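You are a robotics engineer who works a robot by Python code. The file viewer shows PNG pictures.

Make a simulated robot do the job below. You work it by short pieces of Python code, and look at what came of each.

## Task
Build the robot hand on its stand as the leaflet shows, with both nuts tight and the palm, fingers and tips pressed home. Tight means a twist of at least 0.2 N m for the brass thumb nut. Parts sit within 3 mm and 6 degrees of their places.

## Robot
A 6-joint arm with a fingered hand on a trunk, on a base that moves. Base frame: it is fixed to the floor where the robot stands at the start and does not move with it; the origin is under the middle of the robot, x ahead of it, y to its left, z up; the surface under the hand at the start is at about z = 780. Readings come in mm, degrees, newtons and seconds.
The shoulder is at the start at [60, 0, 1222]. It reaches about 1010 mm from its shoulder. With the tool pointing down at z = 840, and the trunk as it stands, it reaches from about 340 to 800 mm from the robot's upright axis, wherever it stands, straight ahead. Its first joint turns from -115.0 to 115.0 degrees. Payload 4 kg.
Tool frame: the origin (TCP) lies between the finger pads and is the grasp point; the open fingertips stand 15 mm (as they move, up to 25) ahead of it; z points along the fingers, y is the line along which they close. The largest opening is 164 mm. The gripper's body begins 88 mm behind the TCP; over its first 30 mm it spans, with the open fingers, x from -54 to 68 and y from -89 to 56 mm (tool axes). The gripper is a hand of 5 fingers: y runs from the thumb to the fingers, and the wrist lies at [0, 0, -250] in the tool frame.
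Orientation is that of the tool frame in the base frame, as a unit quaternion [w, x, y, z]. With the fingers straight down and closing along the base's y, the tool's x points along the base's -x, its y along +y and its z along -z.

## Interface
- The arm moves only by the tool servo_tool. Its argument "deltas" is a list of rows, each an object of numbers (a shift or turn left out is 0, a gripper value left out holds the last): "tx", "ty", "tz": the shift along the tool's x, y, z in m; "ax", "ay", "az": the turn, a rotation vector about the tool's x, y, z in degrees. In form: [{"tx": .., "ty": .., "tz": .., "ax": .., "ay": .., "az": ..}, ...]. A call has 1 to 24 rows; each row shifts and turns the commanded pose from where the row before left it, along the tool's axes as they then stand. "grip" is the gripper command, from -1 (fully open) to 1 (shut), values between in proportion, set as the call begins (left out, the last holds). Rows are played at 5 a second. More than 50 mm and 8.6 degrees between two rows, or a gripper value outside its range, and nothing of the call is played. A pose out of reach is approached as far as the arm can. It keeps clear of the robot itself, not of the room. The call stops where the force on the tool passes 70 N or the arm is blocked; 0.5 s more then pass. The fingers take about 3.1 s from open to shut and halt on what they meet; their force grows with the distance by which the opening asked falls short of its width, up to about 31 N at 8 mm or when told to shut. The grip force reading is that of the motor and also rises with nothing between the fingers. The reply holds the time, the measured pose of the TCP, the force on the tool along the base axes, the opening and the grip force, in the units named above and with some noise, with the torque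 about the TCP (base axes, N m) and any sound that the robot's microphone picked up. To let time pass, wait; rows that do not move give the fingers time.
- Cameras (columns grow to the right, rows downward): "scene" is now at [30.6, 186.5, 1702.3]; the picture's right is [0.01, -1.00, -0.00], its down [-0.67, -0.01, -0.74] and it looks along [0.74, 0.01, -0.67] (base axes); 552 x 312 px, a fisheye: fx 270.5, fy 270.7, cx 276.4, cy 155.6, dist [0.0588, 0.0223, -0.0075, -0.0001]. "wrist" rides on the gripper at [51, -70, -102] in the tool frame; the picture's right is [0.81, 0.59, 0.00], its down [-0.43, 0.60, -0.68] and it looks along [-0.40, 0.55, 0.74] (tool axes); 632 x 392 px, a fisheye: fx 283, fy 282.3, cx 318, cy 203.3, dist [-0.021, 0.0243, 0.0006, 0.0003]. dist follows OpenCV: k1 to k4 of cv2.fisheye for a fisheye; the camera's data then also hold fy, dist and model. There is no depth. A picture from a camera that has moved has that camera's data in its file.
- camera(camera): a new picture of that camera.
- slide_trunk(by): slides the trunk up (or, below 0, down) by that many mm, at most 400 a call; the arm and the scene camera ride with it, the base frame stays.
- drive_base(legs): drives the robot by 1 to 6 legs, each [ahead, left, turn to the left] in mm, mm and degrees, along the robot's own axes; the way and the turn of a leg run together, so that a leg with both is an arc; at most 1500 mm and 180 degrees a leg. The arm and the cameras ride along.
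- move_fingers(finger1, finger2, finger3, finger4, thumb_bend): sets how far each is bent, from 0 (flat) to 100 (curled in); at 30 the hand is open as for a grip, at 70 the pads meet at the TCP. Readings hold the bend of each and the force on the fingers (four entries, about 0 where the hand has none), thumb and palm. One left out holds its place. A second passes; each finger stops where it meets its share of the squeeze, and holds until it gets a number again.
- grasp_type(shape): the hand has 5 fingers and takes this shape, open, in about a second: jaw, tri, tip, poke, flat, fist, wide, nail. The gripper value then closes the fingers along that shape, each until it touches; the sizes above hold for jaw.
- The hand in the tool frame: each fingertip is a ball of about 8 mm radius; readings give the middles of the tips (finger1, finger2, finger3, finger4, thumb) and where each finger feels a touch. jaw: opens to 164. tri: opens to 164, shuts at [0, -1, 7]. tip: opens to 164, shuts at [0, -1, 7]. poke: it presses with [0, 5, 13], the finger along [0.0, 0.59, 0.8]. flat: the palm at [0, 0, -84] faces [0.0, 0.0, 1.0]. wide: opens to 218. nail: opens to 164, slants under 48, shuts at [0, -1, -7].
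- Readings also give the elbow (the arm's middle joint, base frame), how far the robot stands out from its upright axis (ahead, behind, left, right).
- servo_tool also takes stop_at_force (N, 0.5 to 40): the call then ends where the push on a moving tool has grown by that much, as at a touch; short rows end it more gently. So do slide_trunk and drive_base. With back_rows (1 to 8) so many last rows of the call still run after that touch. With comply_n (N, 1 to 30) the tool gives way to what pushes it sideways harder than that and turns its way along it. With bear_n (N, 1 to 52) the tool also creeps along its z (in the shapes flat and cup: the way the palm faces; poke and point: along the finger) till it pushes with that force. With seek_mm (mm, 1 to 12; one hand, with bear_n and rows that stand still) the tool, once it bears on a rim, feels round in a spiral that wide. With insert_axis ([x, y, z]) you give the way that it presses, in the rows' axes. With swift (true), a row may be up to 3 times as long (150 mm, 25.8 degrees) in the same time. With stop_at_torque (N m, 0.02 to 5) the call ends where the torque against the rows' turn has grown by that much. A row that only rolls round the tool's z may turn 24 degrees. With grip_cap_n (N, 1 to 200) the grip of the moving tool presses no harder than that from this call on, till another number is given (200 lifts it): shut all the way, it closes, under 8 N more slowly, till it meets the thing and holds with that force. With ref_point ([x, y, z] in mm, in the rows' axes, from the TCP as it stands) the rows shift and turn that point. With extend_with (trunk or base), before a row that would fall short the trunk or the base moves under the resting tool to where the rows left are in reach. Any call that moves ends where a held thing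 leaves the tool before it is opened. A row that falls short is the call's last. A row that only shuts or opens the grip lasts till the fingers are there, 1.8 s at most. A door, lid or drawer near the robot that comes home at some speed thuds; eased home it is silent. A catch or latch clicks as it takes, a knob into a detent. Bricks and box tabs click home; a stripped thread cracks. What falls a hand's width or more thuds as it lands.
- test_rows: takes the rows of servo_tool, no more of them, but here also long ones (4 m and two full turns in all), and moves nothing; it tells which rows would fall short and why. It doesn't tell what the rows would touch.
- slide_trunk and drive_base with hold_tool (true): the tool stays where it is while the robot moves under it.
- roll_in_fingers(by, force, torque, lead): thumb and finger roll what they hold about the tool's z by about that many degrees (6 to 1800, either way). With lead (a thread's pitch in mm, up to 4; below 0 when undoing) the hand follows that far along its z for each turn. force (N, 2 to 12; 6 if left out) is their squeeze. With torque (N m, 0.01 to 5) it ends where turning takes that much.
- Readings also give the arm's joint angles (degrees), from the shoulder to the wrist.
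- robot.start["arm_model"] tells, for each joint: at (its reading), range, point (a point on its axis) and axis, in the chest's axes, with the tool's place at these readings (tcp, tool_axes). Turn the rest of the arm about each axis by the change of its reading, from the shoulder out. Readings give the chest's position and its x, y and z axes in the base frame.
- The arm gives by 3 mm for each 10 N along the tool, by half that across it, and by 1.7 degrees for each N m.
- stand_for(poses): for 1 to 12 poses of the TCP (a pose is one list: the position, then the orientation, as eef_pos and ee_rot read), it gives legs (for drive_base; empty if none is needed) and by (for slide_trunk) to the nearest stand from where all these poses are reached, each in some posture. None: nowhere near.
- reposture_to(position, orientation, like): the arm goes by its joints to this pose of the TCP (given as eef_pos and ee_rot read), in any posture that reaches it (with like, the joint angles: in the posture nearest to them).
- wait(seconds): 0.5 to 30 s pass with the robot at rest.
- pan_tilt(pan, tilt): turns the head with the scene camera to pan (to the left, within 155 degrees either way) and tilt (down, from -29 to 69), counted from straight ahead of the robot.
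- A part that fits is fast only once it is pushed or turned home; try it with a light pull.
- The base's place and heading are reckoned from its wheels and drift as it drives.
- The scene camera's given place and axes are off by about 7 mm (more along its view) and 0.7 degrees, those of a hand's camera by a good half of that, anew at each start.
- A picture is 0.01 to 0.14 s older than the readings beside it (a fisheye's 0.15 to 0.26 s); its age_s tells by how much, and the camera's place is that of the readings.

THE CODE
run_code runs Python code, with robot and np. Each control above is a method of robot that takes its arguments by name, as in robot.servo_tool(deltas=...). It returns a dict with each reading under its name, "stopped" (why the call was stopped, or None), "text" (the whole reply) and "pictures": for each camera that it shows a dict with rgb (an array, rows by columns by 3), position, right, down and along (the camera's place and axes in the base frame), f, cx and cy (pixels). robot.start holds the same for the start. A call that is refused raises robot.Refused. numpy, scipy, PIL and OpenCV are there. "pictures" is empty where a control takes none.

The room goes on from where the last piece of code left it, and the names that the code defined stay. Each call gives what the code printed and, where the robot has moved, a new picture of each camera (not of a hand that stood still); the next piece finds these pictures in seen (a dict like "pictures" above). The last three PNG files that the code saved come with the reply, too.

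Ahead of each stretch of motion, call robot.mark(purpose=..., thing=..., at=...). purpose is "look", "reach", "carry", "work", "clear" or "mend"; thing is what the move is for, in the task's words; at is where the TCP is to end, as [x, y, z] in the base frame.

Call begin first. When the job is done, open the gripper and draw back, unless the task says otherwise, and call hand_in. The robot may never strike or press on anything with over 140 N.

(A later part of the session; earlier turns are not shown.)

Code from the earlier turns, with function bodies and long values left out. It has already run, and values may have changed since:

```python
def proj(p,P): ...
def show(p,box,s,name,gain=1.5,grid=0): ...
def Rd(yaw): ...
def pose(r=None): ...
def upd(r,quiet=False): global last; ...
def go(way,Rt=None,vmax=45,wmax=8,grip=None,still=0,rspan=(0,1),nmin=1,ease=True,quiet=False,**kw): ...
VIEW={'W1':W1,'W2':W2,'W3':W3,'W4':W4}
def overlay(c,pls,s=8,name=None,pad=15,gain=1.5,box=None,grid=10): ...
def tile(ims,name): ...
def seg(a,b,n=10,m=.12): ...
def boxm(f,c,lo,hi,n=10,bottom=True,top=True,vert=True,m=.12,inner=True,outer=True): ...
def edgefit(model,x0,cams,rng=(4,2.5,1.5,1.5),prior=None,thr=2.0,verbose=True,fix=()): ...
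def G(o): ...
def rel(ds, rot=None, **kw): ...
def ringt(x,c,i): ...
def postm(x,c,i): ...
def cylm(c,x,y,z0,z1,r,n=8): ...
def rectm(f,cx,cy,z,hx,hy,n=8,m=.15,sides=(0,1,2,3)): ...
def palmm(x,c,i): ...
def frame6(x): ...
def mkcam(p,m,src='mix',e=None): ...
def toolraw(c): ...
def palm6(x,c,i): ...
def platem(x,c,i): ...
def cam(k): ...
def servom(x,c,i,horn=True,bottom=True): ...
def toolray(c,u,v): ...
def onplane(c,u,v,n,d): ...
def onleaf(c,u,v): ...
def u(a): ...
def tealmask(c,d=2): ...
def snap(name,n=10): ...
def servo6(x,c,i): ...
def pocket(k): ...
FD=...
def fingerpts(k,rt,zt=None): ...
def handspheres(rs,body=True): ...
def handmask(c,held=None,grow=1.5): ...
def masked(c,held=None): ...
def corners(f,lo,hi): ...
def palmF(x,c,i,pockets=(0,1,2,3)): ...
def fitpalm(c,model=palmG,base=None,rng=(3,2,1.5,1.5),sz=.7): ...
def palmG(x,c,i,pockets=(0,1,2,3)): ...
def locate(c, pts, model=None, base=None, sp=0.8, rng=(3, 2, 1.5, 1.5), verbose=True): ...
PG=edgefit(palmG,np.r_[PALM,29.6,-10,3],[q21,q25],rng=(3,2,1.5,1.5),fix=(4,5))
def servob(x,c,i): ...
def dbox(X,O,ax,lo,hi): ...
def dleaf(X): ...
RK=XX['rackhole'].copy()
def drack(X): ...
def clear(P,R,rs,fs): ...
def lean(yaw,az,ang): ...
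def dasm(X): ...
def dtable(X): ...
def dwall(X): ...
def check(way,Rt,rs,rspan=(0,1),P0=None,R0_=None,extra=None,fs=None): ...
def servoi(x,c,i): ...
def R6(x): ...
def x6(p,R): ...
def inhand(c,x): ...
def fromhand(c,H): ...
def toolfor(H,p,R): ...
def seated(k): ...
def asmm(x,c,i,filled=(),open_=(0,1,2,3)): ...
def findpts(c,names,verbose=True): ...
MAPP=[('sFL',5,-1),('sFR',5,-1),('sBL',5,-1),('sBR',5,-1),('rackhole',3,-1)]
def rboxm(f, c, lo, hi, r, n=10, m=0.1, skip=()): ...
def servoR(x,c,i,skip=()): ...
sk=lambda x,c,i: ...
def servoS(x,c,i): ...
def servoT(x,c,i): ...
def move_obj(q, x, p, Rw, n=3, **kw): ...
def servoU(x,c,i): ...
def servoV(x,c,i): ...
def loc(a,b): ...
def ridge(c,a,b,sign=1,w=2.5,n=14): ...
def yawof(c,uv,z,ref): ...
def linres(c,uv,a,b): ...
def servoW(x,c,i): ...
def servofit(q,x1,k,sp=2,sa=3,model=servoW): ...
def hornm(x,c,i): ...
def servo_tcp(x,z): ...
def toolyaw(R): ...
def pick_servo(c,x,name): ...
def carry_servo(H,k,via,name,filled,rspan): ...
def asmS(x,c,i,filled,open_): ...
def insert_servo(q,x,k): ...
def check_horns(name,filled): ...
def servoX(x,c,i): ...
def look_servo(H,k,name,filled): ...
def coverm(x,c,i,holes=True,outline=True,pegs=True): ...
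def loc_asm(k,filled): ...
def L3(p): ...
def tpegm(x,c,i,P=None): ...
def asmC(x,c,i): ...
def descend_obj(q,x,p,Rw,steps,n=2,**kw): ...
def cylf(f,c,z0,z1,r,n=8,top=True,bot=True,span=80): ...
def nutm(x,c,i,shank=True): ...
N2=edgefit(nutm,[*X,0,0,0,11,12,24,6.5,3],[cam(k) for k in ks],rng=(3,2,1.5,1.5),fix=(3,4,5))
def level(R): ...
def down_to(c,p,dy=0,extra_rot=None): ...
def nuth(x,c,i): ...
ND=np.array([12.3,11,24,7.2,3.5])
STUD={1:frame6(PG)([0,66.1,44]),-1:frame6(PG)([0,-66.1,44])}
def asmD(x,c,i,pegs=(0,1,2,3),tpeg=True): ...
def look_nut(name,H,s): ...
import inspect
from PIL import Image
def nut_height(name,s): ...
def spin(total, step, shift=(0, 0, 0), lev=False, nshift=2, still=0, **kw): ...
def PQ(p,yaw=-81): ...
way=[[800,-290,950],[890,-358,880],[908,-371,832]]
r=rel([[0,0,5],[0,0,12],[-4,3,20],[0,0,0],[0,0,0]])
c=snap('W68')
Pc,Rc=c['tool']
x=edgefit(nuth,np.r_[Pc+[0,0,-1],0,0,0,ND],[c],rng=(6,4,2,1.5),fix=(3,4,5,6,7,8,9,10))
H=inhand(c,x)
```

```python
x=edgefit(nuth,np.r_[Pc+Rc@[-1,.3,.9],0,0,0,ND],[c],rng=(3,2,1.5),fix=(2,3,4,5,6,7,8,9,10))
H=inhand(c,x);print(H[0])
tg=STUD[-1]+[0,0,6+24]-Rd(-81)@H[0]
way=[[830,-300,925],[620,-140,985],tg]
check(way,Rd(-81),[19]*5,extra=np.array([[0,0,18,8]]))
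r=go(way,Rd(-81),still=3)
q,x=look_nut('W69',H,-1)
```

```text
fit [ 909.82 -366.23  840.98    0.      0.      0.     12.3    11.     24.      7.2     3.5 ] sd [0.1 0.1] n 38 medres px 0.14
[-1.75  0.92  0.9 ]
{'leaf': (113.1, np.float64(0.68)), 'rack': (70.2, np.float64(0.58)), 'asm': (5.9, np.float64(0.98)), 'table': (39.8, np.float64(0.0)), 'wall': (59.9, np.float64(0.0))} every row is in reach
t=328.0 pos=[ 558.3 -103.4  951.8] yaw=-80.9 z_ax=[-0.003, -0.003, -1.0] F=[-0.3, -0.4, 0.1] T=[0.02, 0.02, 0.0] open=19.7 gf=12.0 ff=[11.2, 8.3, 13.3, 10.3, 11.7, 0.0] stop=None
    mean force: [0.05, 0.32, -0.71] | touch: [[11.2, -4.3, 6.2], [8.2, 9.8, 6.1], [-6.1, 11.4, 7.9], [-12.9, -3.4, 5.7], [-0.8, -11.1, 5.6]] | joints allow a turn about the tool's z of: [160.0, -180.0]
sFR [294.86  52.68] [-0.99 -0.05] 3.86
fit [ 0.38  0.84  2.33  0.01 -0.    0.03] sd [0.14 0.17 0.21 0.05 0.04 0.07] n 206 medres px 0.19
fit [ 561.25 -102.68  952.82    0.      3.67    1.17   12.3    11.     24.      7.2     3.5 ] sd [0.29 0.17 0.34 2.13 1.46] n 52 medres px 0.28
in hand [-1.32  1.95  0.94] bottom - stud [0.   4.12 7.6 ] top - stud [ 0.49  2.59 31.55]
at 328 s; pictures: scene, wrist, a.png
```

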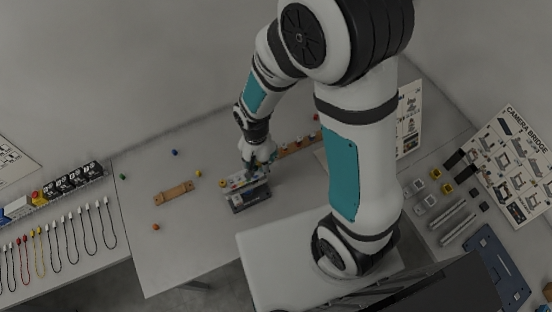

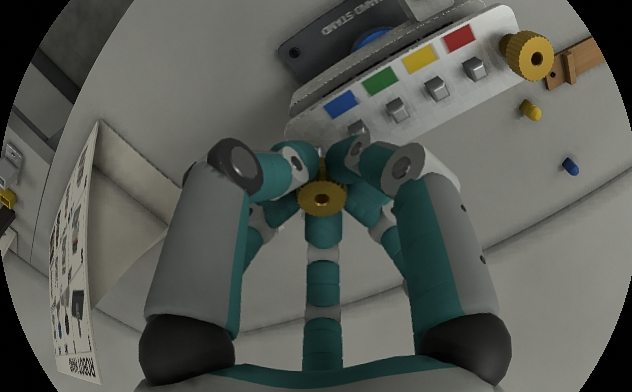

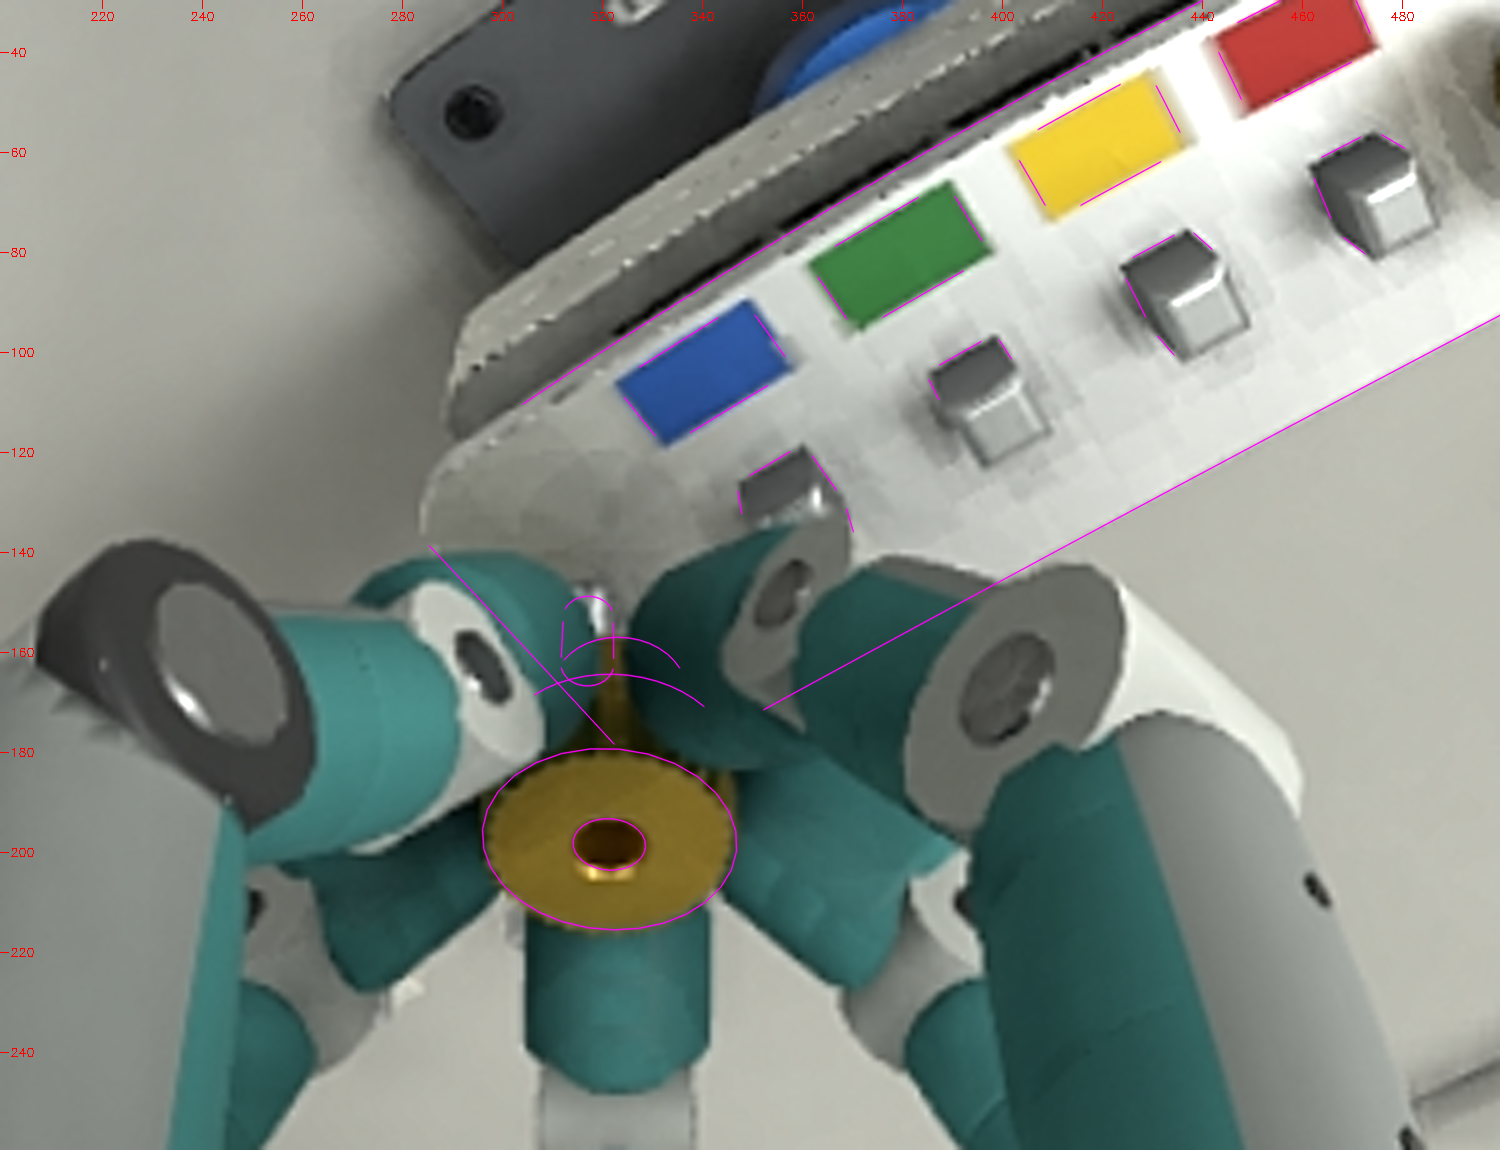

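```python
def nuttop(x,c,i):
    f=frame6(x);a=np.linspace(0,2*np.pi,60)
    return [(f(np.stack([x[6]*np.cos(a),x[6]*np.sin(a),a*0],1)),0),(f(np.stack([x[10]*np.cos(a[::2]),x[10]*np.sin(a[::2]),a[::2]*0],1)),0)]
ims=[]
for nme in['W60','W68','W69']:
    c=cam(nme);c.pop('mask',None);Pc,Rc=c['tool'];x1=np.r_[Pc+Rc@[-1.5,1,.9],0,0,0,ND]
    xx=edgefit(nuttop,x1,[c],rng=(3,2,1.5,1.5),fix=(2,3,7,8,9));print(nme,inhand(c,xx)[0],xx[4:7])
    ims.append(Image.fromarray(np.clip(c['rgbf'][140:225,285:360]*1.9,0,255).astype(np.uint8)).resize((600,680),Image.BICUBIC))
im=Image.new('RGB',(1800,680));[im.paste(i_,(600*k,0)) for k,i_ in enumerate(ims)];im.save('a.png')
```

```text
fit [540.44  25.05 937.79   0.     1.29  -0.47  12.03  11.    24.     7.2    3.32] sd [0.11 0.1  1.27 1.21 0.14 0.09] n 88 medres px 0.27
W60 [-1.85  0.4   0.9 ] [ 1.29 -0.47 12.03]
fit [ 910.   -366.46  840.98    0.      3.58   -1.52   11.97   11.     24.      7.2     3.46] sd [0.1  0.09 1.15 1.07 0.12 0.11] n 94 medres px 0.33
W68 [-2.    1.06  0.9 ] [ 3.58 -1.52 11.97]
fit [ 561.05 -103.7   950.53    0.      0.34    0.37   11.75   11.     24.      7.2     3.43] sd [0.09 0.08 1.04 1.   0.11 0.1 ] n 92 medres px 0.28
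W69 [-1.53  2.09  0.9 ] [ 0.34  0.37 11.75]
at 328 s; pictures: a.png
```

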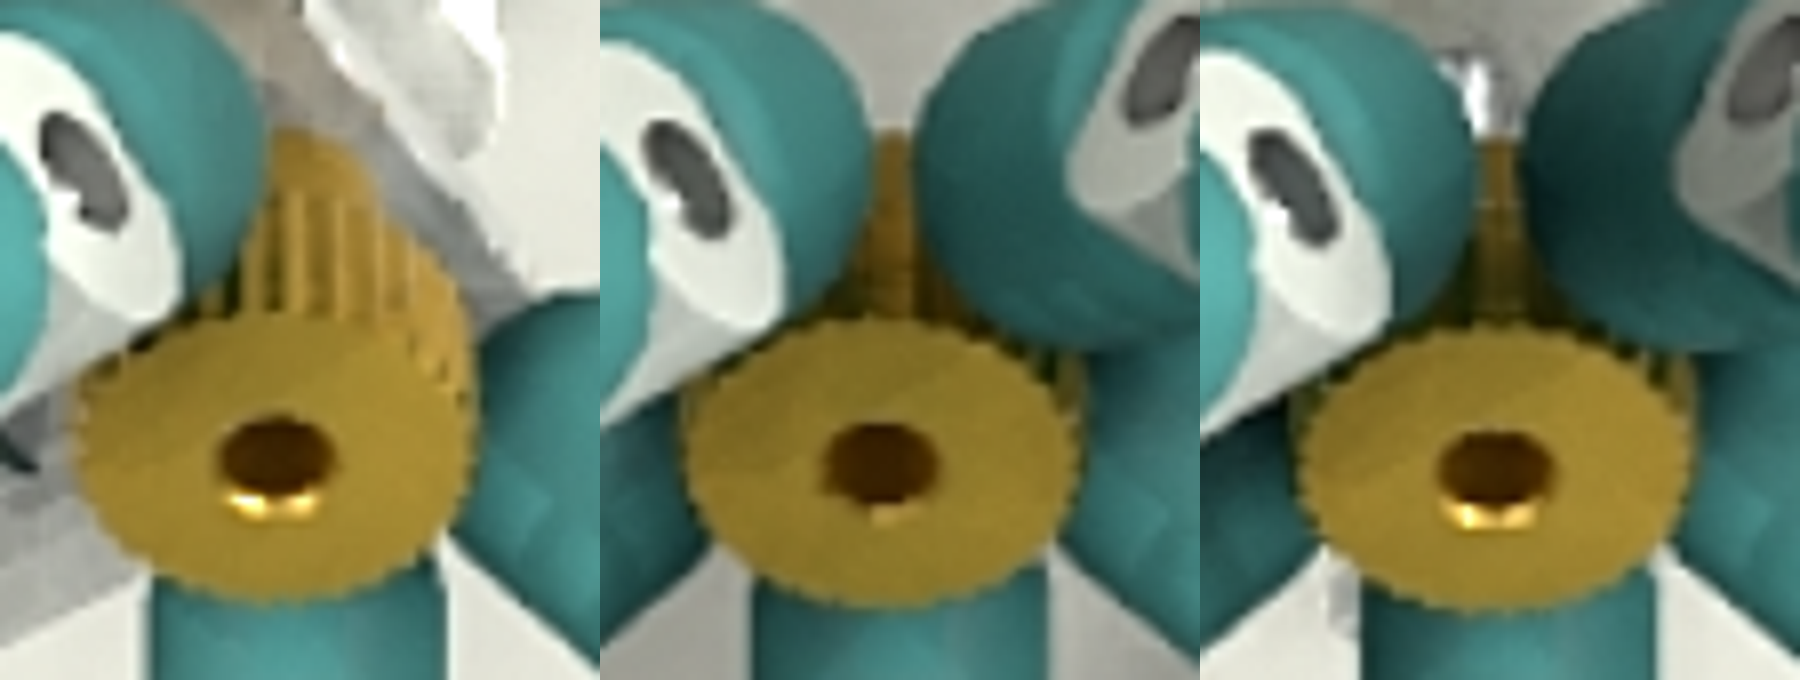

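```python
Pc,Rc=q['tool'];x=np.r_[Pc+Rc@[-1.5,2.0,.9],0,0,0,ND];print(x[:3]-STUD[-1])
H=descend_obj(q,x,STUD[-1]+[0,0,24+3.5],np.eye(3),[2]*8,n=2,stop_at_force=4)
q,x=look_nut('W70',H,-1)
```

```text
[ 0.57  2.42 31.58]
t=330.4 pos=[ 558.9 -105.2  938.7] yaw=-80.9 z_ax=[-0.003, -0.003, -1.0] F=[0.4, -1.1, 0.8] T=[-0.02, -0.02, 0.02] open=19.8 gf=12.1 ff=[10.7, 8.3, 14.8, 10.7, 11.8, 0.1] stop=stopped in row 9: the force on the tool changed by as much as was asked; the commanded pose now lies on the row's line, as far along as the tool got
    touch: [[10.2, -3.3, 6.1], [7.1, 11.0, 6.0], [-8.8, 10.9, 5.6], [-13.7, -4.4, 6.5], [-0.1, -11.0, 5.9]] | joints allow a turn about the tool's z of: [160.0, -180.0] | stopped in row 9: the force on the tool changed by as much as was asked; the commanded pose now lies on the row's line, as far along as the tool got
went 13.1
sFR [295.56  53.89] [-0.4   0.52] 3.84
fit [-0.03  0.79  1.91 -0.01  0.02  0.01] sd [0.17 0.13 0.2  0.04 0.06 0.04] n 199 medres px 0.2
fit [ 561.44 -105.58  939.05    0.      5.11    0.87   12.3    11.     24.      7.2     3.5 ] sd [0.28 0.17 0.33 2.05 1.22] n 52 medres px 0.29
in hand [-1.76  1.84  0.92] bottom - stud [ 0.32  1.82 -6.13] top - stud [ 0.68 -0.31 17.77]
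at 330 s; pictures: scene, wrist, a.png
```

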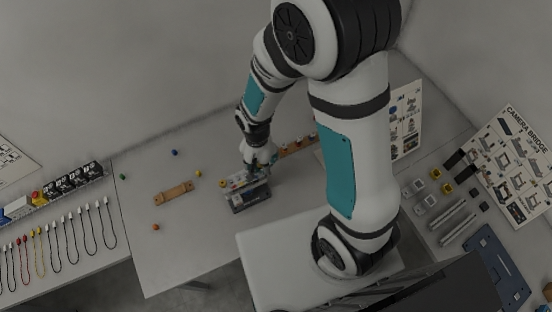

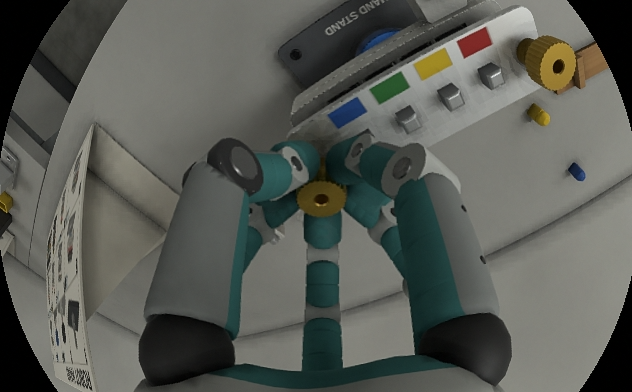

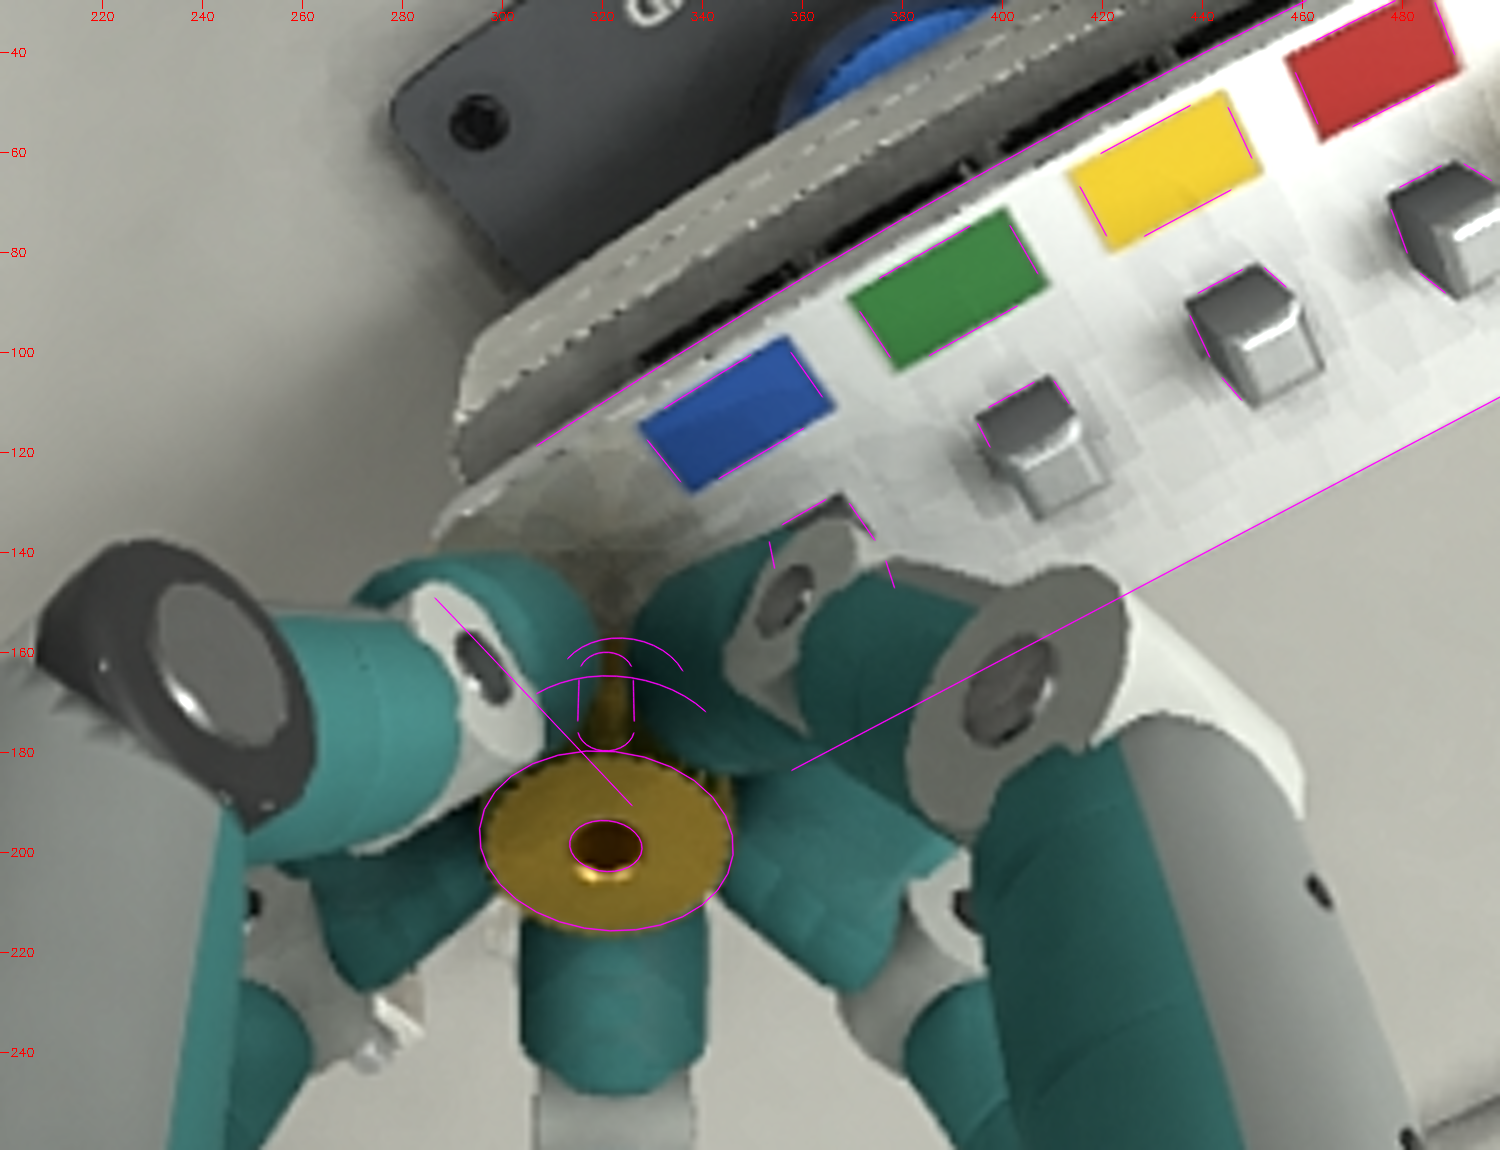

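```python
def stroke(total,step,dz=0,ref=None,**kw):
    n=int(np.ceil(abs(total)/step-1e-9))
    w=np.ones(n)
    if n>=5: w[0]=w[-1]=.55;n=n+1;w=np.r_[.55,np.ones(n-2),.55]
    w/=w.sum()
    rows=[dict(az=float(total*a),tz=float(dz*a/1000)) for a in w]
    if ref is not None: kw['ref_point']=[float(v) for v in ref]
    r=upd(robot.servo_tool(deltas=rows,**kw));print('  j6',r['joint angles'][-1],'tips',r['fingertips']);return r
robot.mark(purpose='work',thing='right brass thumb nut',at=[559,-105.2,936])
r=stroke(150,15,dz=1.2,ref=[-1.6,1.8,0],stop_at_torque=0.12)
```

```text
t=333.0 pos=[ 562.4 -106.4  937.6] yaw=128.8 z_ax=[-0.003, -0.001, -1.0] F=[-2.4, -0.4, 2.9] T=[0.02, 0.04, 0.01] open=19.0 gf=12.2 ff=[10.8, 9.1, 15.9, 10.4, 13.1, 0.0] stop=None
    touch: [[9.8, -3.2, 6.3], [6.9, 11.5, 5.8], [-8.3, 11.7, 7.5], [-12.6, -3.9, 7.2], [-1.0, -10.6, 6.5]] | joints allow a turn about the tool's z of: [10.0, -330.0]
  j6 156.9 tips [[15.2, -4.2, 5.5], [9.7, 14.8, 6.1], [-10.5, 16.8, 6.8], [-18.2, -5.5, 7.9], [0.2, -15.9, 6.7]]
at 333 s; pictures: scene, wrist
```

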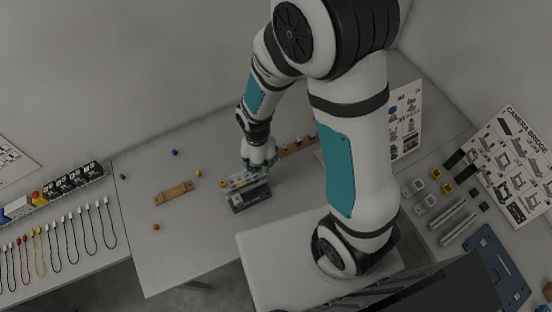

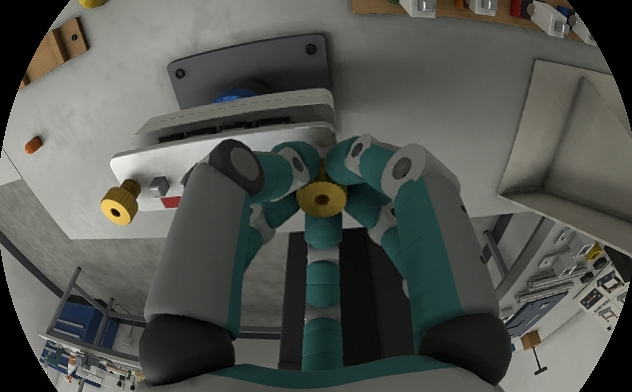

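```python
def nut_h2(name,s):
    c=cam(name);Pc,Rc=c['tool'];x1=np.r_[STUD[s]+[0,0,16],0,0,0,ND];x1[6]=11.9
    cm=masked(c,corners(frame6(x1),(-11,-11,-22),(11,11,0)))
    q=locate(cm,findpts(cm,MAPP[:2],verbose=False),asmD,PG,rng=(5,3,2,1.5,1.2),sp=1.5);q.pop('mask',None)
    x=edgefit(nuttop,x1,[q],rng=(6,4,2,1.5,1.5),fix=(3,4,5,6,7,8,9,10),prior=lambda y:[(y[0]-x1[0])/.1,(y[1]-x1[1])/.1],verbose=False)
    print(name,'top',x[:3],'top-stud',x[:3]-STUD[s],'tool',q['tool'][0],'in hand',inhand(q,x)[0]);return q,x
snap('W71')
def cycle(name,ref=(-1.4,1.2,0),ang=312,dz=.9,cap=12,tq=.12):
    upd(robot.servo_tool(deltas=[{'tx':0.}],grip=G(32)),True)
    stroke(-ang,23,ref=ref)
    upd(robot.servo_tool(deltas=[{'tx':0.}]*2,grip=1,grip_cap_n=cap));snap(name+'a')
    r=stroke(ang,18,dz=dz,ref=ref,stop_at_torque=tq);snap(name+'b');return r
r=cycle('W72',dz=.5)
for nme in['W71','W72a','W72b']: nut_h2(nme,-1)
```

```text
t=337.6 pos=[ 563.1 -107.9  937.3] yaw=80.8 z_ax=[-0.005, -0.004, -1.0] F=[-0.2, -0.3, 0.2] T=[-0.03, 0.03, -0.02] open=32.4 gf=0.1 ff=[0.1, 0.1, 0.0, 0.0, 0.0, 0.1] stop=None
    joints allow a turn about the tool's z of: [320.0, -20.0]
  j6 -154.5 tips [[23.9, -6.9, 6.3], [15.1, 19.1, 7.4], [-14.0, 18.6, 6.0], [-22.8, -6.8, 5.6], [0.3, -24.2, 6.5]]
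t=339.2 pos=[ 563.  -108.4  935.9] yaw=81.1 z_ax=[-0.0, -0.006, -1.0] F=[0.5, 2.2, 0.6] T=[0.03, -0.03, -0.06] open=19.9 gf=8.3 ff=[6.4, 7.0, 7.5, 8.5, 7.5, 0.0] stop=None
    mean force: [0.05, 0.39, 0.46] | touch: [[9.6, -3.1, 5.6], [8.0, 11.2, 7.0], [-10.3, 12.2, 5.8], [-11.0, -2.9, 5.8], [-0.8, -9.9, 6.3]] | joints allow a turn about the tool's z of: [320.0, -20.0]
t=343.4 pos=[ 564.  -106.1  936.1] yaw=128.7 z_ax=[0.005, -0.003, -1.0] F=[-1.5, 3.7, -0.2] T=[0.04, 0.03, 0.01] open=19.7 gf=12.1 ff=[8.0, 9.9, 11.0, 14.3, 10.4, 0.0] stop=None
    touch: [[10.9, -4.1, 6.3], [8.2, 9.8, 6.0], [-9.1, 11.7, 6.0], [-11.9, -3.4, 6.6], [-1.0, -10.4, 5.9]] | joints allow a turn about the tool's z of: [10.0, -330.0]
  j6 157.4 tips [[15.2, -5.4, 6.5], [10.7, 14.2, 6.5], [-12.1, 16.1, 6.0], [-17.1, -6.7, 6.7], [-0.4, -14.4, 5.5]]
fit [1.51 1.33 1.61 0.01 0.   0.01] sd [0.52 0.32 0.41 0.05 0.04 0.04] n 31 medres px 0.35
W71 top [ 560.75 -105.26  937.61] top-stud [-0.    0.   16.33] tool [ 564.15 -105.05  938.75] in hand [-1.96  2.78  1.15]
fit [ 0.94 -1.8   3.92  0.01 -0.03  0.01] sd [0.44 0.48 0.6  0.04 0.08 0.04] n 101 medres px 0.27
W72a top [ 560.69 -106.26  939.55] top-stud [-0.07 -1.   18.27] tool [ 564.66 -109.67  939.79] in hand [-2.75  4.46  0.23]
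fit [ 0.43  0.74  2.03  0.    0.   -0.  ] sd [0.41 0.42 0.46 0.04 0.04 0.04] n 27 medres px 0.08
W72b top [ 560.74 -105.26  937.86] top-stud [-0.02  0.01 16.59] tool [ 564.51 -104.91  937.44] in hand [-2.08  3.16 -0.45]
at 343 s; pictures: scene, wrist
```

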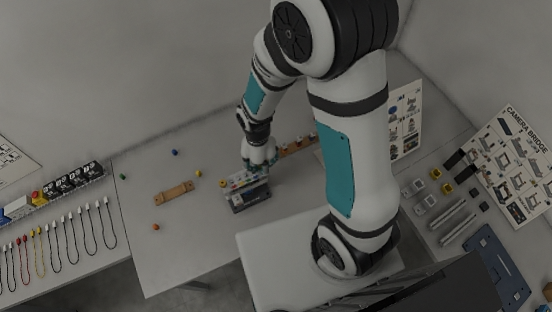

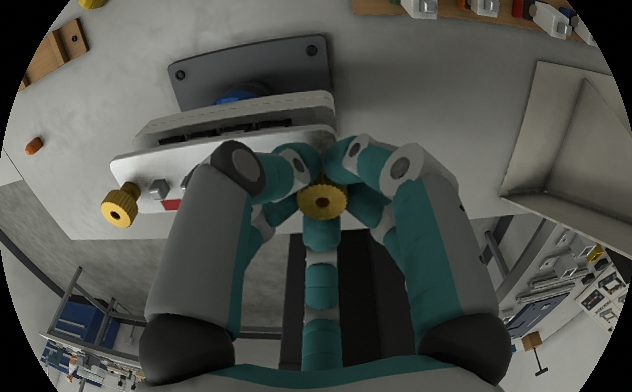

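```python
def cycle(name,ref=(-1.3,2.0,0),ang=312,dz=.8,up=.5,cap=12,tq=.12):
    upd(robot.servo_tool(deltas=[{'tx':0.}],grip=G(32)),True)
    stroke(-ang,23,dz=-up,ref=ref)
    upd(robot.servo_tool(deltas=[{'tx':0.}]*2,grip=1,grip_cap_n=cap));snap(name+'a')
    r=stroke(ang,18,dz=dz,ref=ref,stop_at_torque=tq);snap(name+'b');return r
r=cycle('W73')
if not r['stopped']: r=cycle('W74')
for nme in['W73a','W73b','W74a','W74b']:
    if nme in VIEW: nut_h2(nme,-1)
```

```text
t=348.7 pos=[ 562.9 -109.   936.6] yaw=80.9 z_ax=[-0.002, -0.004, -1.0] F=[0.0, -0.3, 0.2] T=[0.02, 0.01, 0.01] open=31.0 gf=0.1 ff=[0.1, 0.0, 0.0, 0.0, 0.0, 0.0] stop=None
    joints allow a turn about the tool's z of: [320.0, -20.0]
  j6 -154.9 tips [[22.8, -7.2, 6.3], [13.8, 20.8, 7.2], [-14.2, 20.1, 7.0], [-23.5, -7.5, 6.5], [0.1, -23.5, 6.3]]
t=350.0 pos=[ 562.9 -109.   936.5] yaw=80.6 z_ax=[-0.002, -0.004, -1.0] F=[0.6, 0.1, -0.2] T=[0.02, -0.01, -0.01] open=15.8 gf=9.0 ff=[6.4, 10.1, 7.4, 9.0, 9.6, 0.1] stop=None
    mean force: [-0.23, 0.09, 0.43] | touch: [[9.5, -2.1, 5.9], [7.7, 10.7, 8.0], [-9.0, 13.8, 6.5], [-11.4, -2.7, 7.2], [0.1, -9.3, 6.2]] | joints allow a turn about the tool's z of: [320.0, -20.0]
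t=354.3 pos=[ 564.2 -105.9  936.9] yaw=128.8 z_ax=[-0.003, -0.001, -1.0] F=[0.3, 2.5, 0.1] T=[0.03, 0.02, 0.01] open=15.4 gf=12.1 ff=[7.8, 14.7, 11.3, 12.4, 14.0, 0.1] stop=None
    touch: [[9.1, -2.6, 6.3], [7.2, 10.8, 7.5], [-8.8, 12.5, 6.9], [-13.2, -4.4, 6.6], [0.2, -10.0, 7.0]] | joints allow a turn about the tool's z of: [10.0, -330.0]
  j6 157.6 tips [[14.0, -4.6, 5.9], [9.4, 14.9, 8.0], [-11.9, 16.2, 6.2], [-17.0, -6.6, 7.5], [0.2, -15.2, 7.0]]
t=359.2 pos=[ 563.2 -107.5  937.2] yaw=80.9 z_ax=[0.001, -0.007, -1.0] F=[-0.3, 0.9, -0.1] T=[-0.01, 0.02, -0.03] open=32.9 gf=0.0 ff=[0.0, 0.0, 0.0, 0.0, 0.0, 0.0] stop=None
    joints allow a turn about the tool's z of: [320.0, -20.0]
  j6 -154.2 tips [[23.2, -7.6, 5.8], [13.7, 20.0, 7.1], [-14.2, 18.0, 5.9], [-24.0, -8.4, 7.6], [-0.5, -24.6, 5.9]]
t=361.4 pos=[ 563.3 -107.4  936.7] yaw=80.7 z_ax=[0.002, -0.006, -1.0] F=[3.7, 1.0, 0.2] T=[-0.01, -0.02, -0.01] open=19.8 gf=11.7 ff=[7.1, 6.3, 6.7, 7.5, 8.2, 0.0] stop=None
    mean force: [0.79, -0.08, 0.27] | touch: [[9.2, -2.4, 6.4], [7.6, 11.1, 6.8], [-9.1, 12.8, 6.2], [-12.1, -4.3, 5.7], [0.2, -9.6, 5.8]] | joints allow a turn about the tool's z of: [320.0, -20.0]
t=365.7 pos=[ 563.6 -105.8  936.1] yaw=128.4 z_ax=[0.003, 0.001, -1.0] F=[2.0, 5.7, -0.6] T=[0.06, -0.02, 0.02] open=19.5 gf=11.9 ff=[9.6, 9.9, 9.9, 11.1, 9.8, 0.0] stop=None
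    touch: [[8.5, -1.4, 7.0], [8.9, 10.3, 5.8], [-10.0, 12.4, 6.3], [-12.5, -4.1, 6.3], [-0.3, -9.1, 5.8]] | joints allow a turn about the tool's z of: [10.0, -330.0]
  j6 157.4 tips [[13.6, -4.0, 6.0], [11.5, 14.4, 6.4], [-12.3, 17.0, 5.8], [-16.8, -5.3, 6.2], [0.4, -13.8, 7.0]]
fit [ 1.76 -0.97  4.07  0.01 -0.02  0.  ] sd [0.4  0.4  0.54 0.05 0.08 0.04] n 103 medres px 0.26
W73a top [ 560.73 -106.17  938.67] top-stud [-0.02 -0.9  17.4 ] tool [ 565.06 -110.25  940.47] in hand [-3.34  4.93  1.78]
fit [0.71 0.65 0.5  0.01 0.   0.  ] sd [0.49 0.58 0.56 0.04 0.04 0.04] n 30 medres px 0.1
W73b top [ 560.76 -105.26  935.92] top-stud [ 0.    0.01 14.65] tool [ 565.58 -104.94  937.15] in hand [-2.76  3.96  1.24]
fit [ 1.38 -1.64  3.88  0.   -0.03  0.01] sd [0.45 0.52 0.61 0.04 0.08 0.04] n 100 medres px 0.28
W74a top [ 560.58 -106.26  937.76] top-stud [-0.17 -0.99 16.49] tool [ 565.17 -109.71  940.16] in hand [-2.67  5.09  2.37]
fit [1.75 0.97 1.58 0.01 0.   0.  ] sd [0.4  0.34 0.41 0.04 0.04 0.04] n 31 medres px 0.14
W74b top [ 560.75 -105.27  935.21] top-stud [-0.01 -0.01 13.94] tool [ 565.78 -104.46  937.35] in hand [-2.49  4.46  2.13]
at 366 s; pictures: scene, wrist
```

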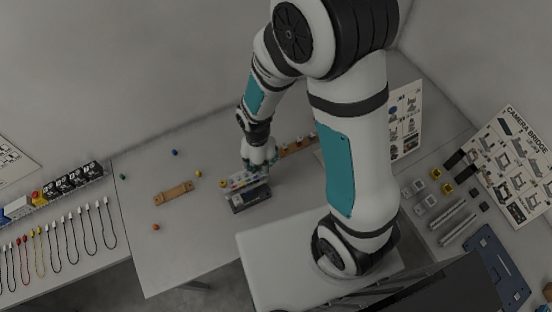

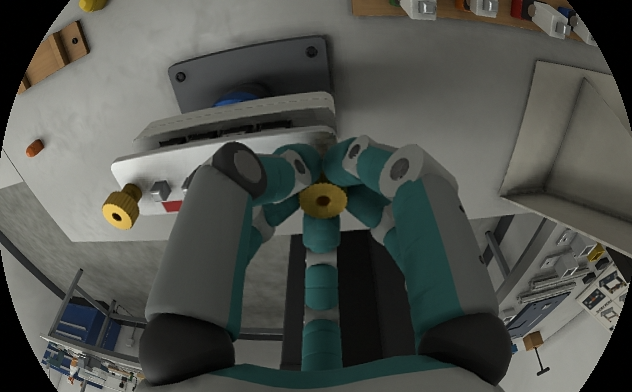

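```python
def cycle2(name,shift=(0,0,0),ref=(-1,.5,0),ang=312,dz=.6,up=.5,cap=24,tq=.12,step=14):
    P,R=pose();t=R.T@np.array(shift,float)/1000
    upd(robot.servo_tool(deltas=[dict(tx=float(t[0]),ty=float(t[1]),tz=float(t[2]))],grip=G(32)),True)
    stroke(-ang,23,dz=-up,ref=ref)
    upd(robot.servo_tool(deltas=[{'tx':0.}]*3,grip=1,grip_cap_n=cap));snap(name+'a')
    r=stroke(ang,step,dz=dz,ref=ref,stop_at_torque=tq);snap(name+'b');return r
r=cycle2('W75',shift=(-2.6,-.3,0))
for nme in['W75a','W75b']:
    if nme in VIEW: nut_h2(nme,-1)
```

```text
t=370.0 pos=[ 559.7 -107.6  936.9] yaw=80.9 z_ax=[-0.0, -0.003, -1.0] F=[-0.4, -0.9, 1.6] T=[0.01, 0.0, 0.03] open=31.0 gf=0.0 ff=[0.0, 0.0, 0.0, 0.0, 0.0, 0.0] stop=None
    joints allow a turn about the tool's z of: [320.0, -20.0]
  j6 -154.7 tips [[23.2, -7.2, 6.7], [13.9, 19.0, 7.2], [-13.8, 19.2, 8.4], [-22.9, -8.4, 7.2], [-0.2, -24.1, 6.3]]
t=371.4 pos=[ 559.3 -108.   936.6] yaw=80.7 z_ax=[-0.002, -0.004, -1.0] F=[0.8, -2.1, -0.1] T=[0.01, 0.01, -0.03] open=19.9 gf=17.0 ff=[14.0, 15.3, 15.1, 16.8, 17.7, 0.0] stop=None
    mean force: [0.33, -0.27, 0.32] | touch: [[9.8, -2.7, 6.6], [5.5, 8.6, 6.5], [-8.0, 9.6, 6.0], [-14.2, -3.9, 7.0], [-0.6, -12.7, 5.8]] | joints allow a turn about the tool's z of: [320.0, -20.0]
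t=376.5 pos=[ 561.1 -109.9  935.4] yaw=128.7 z_ax=[0.006, -0.001, -1.0] F=[4.3, -5.6, -0.4] T=[0.01, -0.07, 0.03] open=18.3 gf=23.8 ff=[18.6, 20.1, 23.0, 25.3, 27.4, 0.0] stop=None
    touch: [[9.2, -3.9, 5.1], [5.4, 8.8, 7.3], [-8.7, 9.6, 6.2], [-13.9, -4.0, 7.3], [-0.6, -13.3, 6.8]] | joints allow a turn about the tool's z of: [10.0, -330.0]
  j6 157.7 tips [[15.0, -4.7, 5.9], [7.7, 12.6, 7.0], [-9.6, 15.5, 5.4], [-18.4, -5.8, 6.7], [-0.4, -17.9, 7.1]]
fit [ 0.45 -0.94  2.87 -0.   -0.01  0.  ] sd [0.43 0.52 0.57 0.04 0.05 0.04] n 102 medres px 0.35
W75a top [ 560.19 -105.36  936.23] top-stud [-0.57 -0.09 14.96] tool [ 560.67 -109.2   939.72] in hand [-3.73  1.09  3.48]
fit [-2.4   1.39  1.55  0.    0.    0.  ] sd [0.35 0.24 0.44 0.04 0.04 0.04] n 32 medres px 0.37
W75b top [ 560.69 -105.14  937.59] top-stud [-0.06  0.13 16.31] tool [ 559.63 -107.6   937.02] in hand [-1.25 -2.38 -0.57]
at 376 s; pictures: scene, wrist
```

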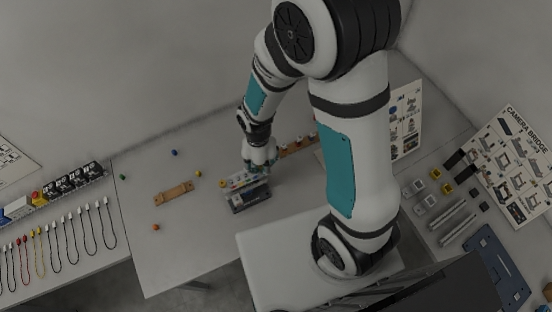

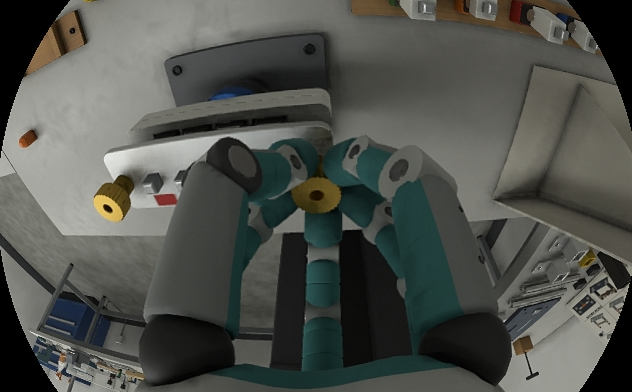

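```python
r=cycle2('W76',shift=(.8,2.6,0),cap=15,up=.6,dz=.5,ref=(-1.2,.8,0))
for nme in['W76a','W76b']:
    if nme in VIEW: nut_h2(nme,-1)
```

```text
t=380.7 pos=[ 559.2 -106.2  938.2] yaw=80.7 z_ax=[-0.005, -0.007, -1.0] F=[0.2, 0.3, 0.9] T=[-0.01, -0.01, -0.01] open=32.5 gf=0.1 ff=[0.0, 0.0, 0.0, 0.0, 0.0, 0.0] stop=None
    joints allow a turn about the tool's z of: [320.0, -20.0]
  j6 -154.0 tips [[22.8, -8.6, 6.7], [13.9, 20.3, 6.4], [-13.5, 20.6, 5.9], [-23.6, -8.0, 7.7], [-0.4, -23.9, 6.3]]
t=382.0 pos=[ 560.1 -105.5  936.8] yaw=80.5 z_ax=[-0.002, -0.004, -1.0] F=[1.4, -0.1, 0.7] T=[0.0, -0.06, -0.02] open=19.3 gf=14.8 ff=[13.9, 13.1, 13.0, 13.2, 14.8, 0.0] stop=None
    mean force: [0.54, -0.05, 0.18] | touch: [[12.2, -3.9, 7.4], [7.0, 10.6, 5.5], [-7.1, 8.9, 6.0], [-10.7, -4.3, 7.5], [0.7, -12.8, 7.3]] | joints allow a turn about the tool's z of: [320.0, -20.0]
t=384.7 pos=[ 560.8 -104.6  937.3] yaw=-46.1 z_ax=[0.005, -0.004, -1.0] F=[2.5, -1.9, 1.3] T=[-0.08, -0.06, 0.13] open=19.7 gf=15.5 ff=[12.4, 12.1, 14.1, 18.0, 16.4, 0.0] stop=stopped in row 11: the torque grew by the amount asked; the commanded pose is now the measured one
    touch: [[11.0, -5.1, 6.8], [6.1, 9.3, 6.1], [-7.4, 9.7, 6.6], [-12.1, -4.6, 6.8], [-1.4, -12.9, 7.2]] | joints allow a turn about the tool's z of: [200.0, -140.0] | stopped in row 11: the torque grew by the amount asked; the commanded pose is now the measured one
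  j6 -26.4 tips [[16.5, -5.6, 6.5], [10.4, 12.5, 5.7], [-10.3, 14.0, 5.8], [-18.5, -4.5, 6.7], [0.1, -18.3, 6.8]]
fit [ 1.04 -1.6   4.04 -0.   -0.02  0.02] sd [0.41 0.44 0.55 0.04 0.06 0.06] n 94 medres px 0.28
W76a top [ 560.5  -105.85  935.46] top-stud [-0.25 -0.58 14.18] tool [ 561.9  -107.07  940.26] in hand [-1.01  1.58  4.79]
fit [-0.47  1.21  2.27 -0.    0.01 -0.74] sd [0.34 0.31 0.33 0.04 0.04 0.16] n 102 medres px 0.28
W76b top [ 560.81 -105.26  937.12] top-stud [ 0.06  0.   15.85] tool [ 561.11 -103.18  938.58] in hand [-1.29 -1.65  1.46]
at 385 s; pictures: scene, wrist
```

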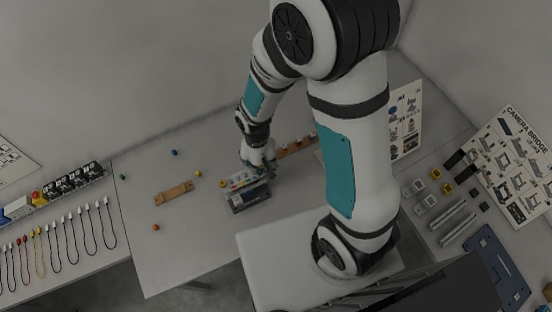

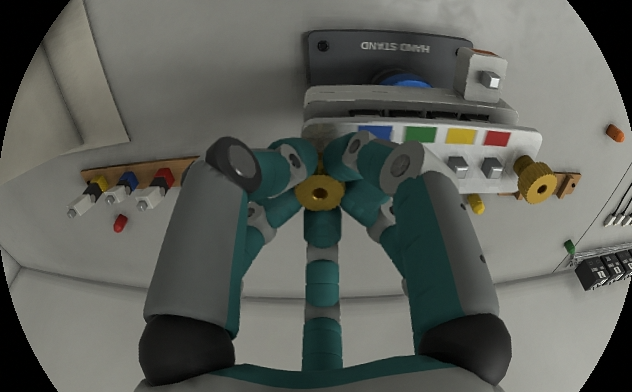

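```python
r=upd(robot.servo_tool(deltas=[{'tx':0.}]+[dict(az=3.)]*18,grip=1,grip_cap_n=26,stop_at_torque=0.15,ref_point=[-.8,-1.,0]))
print(r['torque'],r['joint angles'][-1])
r=upd(robot.wait(seconds=0.5));print(r['torque'])
```

```text
t=389.1 pos=[ 558.8 -104.8  936.7] yaw=-72.5 z_ax=[0.003, -0.002, -1.0] F=[-1.9, 0.0, 0.6] T=[-0.01, -0.08, 0.25] open=19.8 gf=26.0 ff=[18.6, 23.5, 29.4, 26.8, 26.5, 0.1] stop=stopped in row 11: the torque grew by the amount asked; the commanded pose is now the measured one
    touch: [[9.0, -3.5, 5.8], [6.0, 10.9, 4.6], [-9.2, 10.7, 6.1], [-6.9, -10.5, 5.4], [-1.9, -11.7, 6.0]] | joints allow a turn about the tool's z of: [170.0, -170.0] | stopped in row 11: the torque grew by the amount asked; the commanded pose is now the measured one
[-0.01, -0.08, 0.25] -0.2
t=389.6 pos=[ 558.9 -104.8  936.6] yaw=-72.5 z_ax=[0.003, -0.002, -1.0] F=[-2.1, 1.2, -0.8] T=[0.02, -0.08, 0.3] open=19.7 gf=25.6 ff=[18.5, 23.1, 29.3, 26.9, 27.5, 0.0] stop=None
    mean force: [-2.32, 1.2, 0.04] | touch: [[10.6, -3.1, 6.1], [5.7, 9.7, 5.2], [-9.1, 10.8, 6.1], [-8.0, -10.8, 4.0], [-2.4, -12.3, 6.2]]
[0.02, -0.08, 0.3]
at 390 s; pictures: scene, wrist
```

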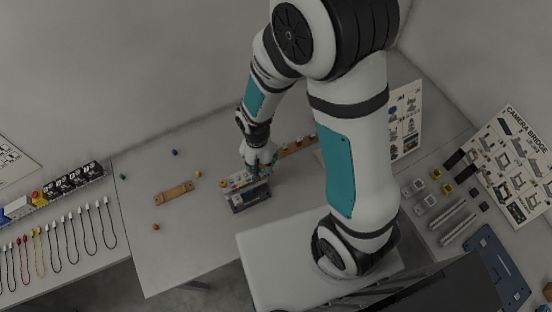

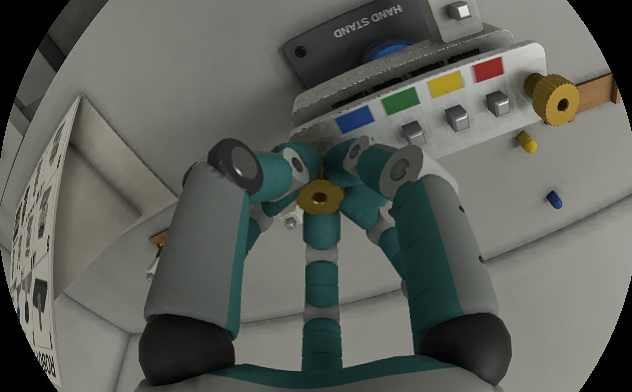

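```python
snap('W77')
RF={k:np.array([*(RK[:2]+u(-81)[:2]*d),830.]) for k,d in zip(['green','orange','red','blue','yellow'],[30,85,140,195,250])}
cand=[]
for nme in VIEW:
    try: c=cam(nme)
    except Exception: continue
    for k,p in RF.items():
        uv=proj(c,p);d=np.linalg.norm(p-c['position'])
        if 10<uv[0]<620 and 10<uv[1]<380 and np.hypot(uv[0]-318,uv[1]-203)<300:
            m=VIEW[nme].get('mask');m=tealmask(c) if m is None else m
            hm=handmask(c) if 'tips' in c else m
            if not hm[int(uv[1]),int(uv[0])]: cand.append((k,nme,int(d),uv.round(),(c['position']-p).round()))
for k in RF: print(k,[(b,d) for a,b,d,uv,dp in sorted(cand,key=lambda t:t[2]) if a==k][:14])
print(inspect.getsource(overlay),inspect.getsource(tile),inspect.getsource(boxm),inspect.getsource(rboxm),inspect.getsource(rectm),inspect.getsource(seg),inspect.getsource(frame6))
```

```text
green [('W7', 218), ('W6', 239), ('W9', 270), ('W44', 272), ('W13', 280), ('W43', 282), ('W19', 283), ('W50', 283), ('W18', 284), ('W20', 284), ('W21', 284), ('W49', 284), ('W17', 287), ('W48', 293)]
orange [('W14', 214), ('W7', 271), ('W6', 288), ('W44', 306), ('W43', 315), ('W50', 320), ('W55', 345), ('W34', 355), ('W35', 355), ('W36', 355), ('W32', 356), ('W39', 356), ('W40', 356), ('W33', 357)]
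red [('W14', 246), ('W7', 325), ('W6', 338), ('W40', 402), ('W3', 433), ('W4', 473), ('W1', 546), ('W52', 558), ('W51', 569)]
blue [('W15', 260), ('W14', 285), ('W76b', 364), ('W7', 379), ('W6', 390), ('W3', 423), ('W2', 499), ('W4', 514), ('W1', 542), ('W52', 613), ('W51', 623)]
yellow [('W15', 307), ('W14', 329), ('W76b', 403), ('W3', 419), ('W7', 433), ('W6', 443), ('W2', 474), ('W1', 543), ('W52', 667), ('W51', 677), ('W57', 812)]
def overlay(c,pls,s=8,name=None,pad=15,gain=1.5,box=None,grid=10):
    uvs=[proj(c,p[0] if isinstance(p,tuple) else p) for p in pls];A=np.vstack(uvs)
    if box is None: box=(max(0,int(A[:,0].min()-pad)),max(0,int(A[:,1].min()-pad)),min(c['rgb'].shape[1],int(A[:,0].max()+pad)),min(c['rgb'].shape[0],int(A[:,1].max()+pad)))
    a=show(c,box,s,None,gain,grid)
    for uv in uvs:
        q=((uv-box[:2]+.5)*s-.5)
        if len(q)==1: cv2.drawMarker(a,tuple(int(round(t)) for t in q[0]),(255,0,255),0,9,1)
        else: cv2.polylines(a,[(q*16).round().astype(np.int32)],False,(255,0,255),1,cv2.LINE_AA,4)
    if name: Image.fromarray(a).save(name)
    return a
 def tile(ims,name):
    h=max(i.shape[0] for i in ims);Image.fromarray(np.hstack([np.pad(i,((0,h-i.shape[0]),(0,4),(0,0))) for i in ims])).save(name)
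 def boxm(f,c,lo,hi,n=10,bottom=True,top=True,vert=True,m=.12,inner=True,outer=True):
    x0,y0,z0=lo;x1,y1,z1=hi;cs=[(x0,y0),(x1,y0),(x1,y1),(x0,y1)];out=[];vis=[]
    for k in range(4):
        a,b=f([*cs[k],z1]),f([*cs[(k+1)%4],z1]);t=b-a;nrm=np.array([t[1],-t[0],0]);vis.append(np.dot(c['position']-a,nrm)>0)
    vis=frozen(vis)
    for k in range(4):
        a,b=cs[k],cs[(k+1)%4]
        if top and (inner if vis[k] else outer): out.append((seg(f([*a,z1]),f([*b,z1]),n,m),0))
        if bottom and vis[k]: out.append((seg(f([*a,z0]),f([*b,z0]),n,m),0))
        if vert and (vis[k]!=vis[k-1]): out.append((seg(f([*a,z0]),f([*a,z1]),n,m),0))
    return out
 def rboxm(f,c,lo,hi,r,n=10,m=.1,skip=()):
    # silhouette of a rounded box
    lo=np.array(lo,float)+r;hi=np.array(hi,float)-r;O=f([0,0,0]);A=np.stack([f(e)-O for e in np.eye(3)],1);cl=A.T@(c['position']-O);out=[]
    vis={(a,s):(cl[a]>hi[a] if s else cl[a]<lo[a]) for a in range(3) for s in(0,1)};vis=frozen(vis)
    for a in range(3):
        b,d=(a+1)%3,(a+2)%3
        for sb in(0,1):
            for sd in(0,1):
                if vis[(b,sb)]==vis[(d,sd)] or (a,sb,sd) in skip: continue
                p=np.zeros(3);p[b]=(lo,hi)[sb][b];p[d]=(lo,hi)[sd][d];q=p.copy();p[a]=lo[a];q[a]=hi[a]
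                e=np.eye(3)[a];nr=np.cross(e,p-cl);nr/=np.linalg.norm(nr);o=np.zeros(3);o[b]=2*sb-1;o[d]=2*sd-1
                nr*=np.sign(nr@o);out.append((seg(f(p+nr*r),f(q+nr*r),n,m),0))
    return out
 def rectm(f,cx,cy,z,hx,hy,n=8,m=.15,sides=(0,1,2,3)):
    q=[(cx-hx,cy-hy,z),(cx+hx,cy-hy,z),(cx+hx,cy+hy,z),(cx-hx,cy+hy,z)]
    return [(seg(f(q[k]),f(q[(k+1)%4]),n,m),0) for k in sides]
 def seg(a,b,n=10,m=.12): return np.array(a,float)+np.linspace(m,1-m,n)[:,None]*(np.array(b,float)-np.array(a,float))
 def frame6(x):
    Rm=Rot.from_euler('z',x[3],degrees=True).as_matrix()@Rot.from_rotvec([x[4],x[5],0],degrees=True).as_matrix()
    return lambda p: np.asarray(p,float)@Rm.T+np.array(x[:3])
at 390 s; pictures: none, as the robot has not moved
```

```python
def cropat(nme,p,half=45,s=8,gain=1.5):
    c=cam(nme);uv=proj(c,np.array(p,float));b=(int(max(0,uv[0]-half)),int(max(0,uv[1]-half)),int(min(632,uv[0]+half)),int(min(392,uv[1]+half)))
    return show(c,b,s,None,gain,10)
tile([cropat('W14',RF['red'],80,6),cropat('W15',RF['blue'],80,6)],'a.png')
tile([cropat('W7',RF['orange'],70,7),cropat('W6',RF['orange'],70,7)],'b.png')
tile([cropat('W76b',RF['blue'],60,8),cropat('W66',RF['green'],45,9)],'c.png')
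for nme in['W14','W15','W7','W6','W76b','W66']: print(nme,cam(nme)['position'])
```

```text
W14 [777.4  -95.74 968.41]
W15 [778.54 -95.27 901.72]
W7 [621.65  38.78 896.7 ]
W6 [622.96  37.46 950.78]
W76b [ 473.14 -116.82 1036.38]
W66 [ 555.14 -113.96 1099.1 ]
at 390 s; pictures: a.png, b.png, c.png
```

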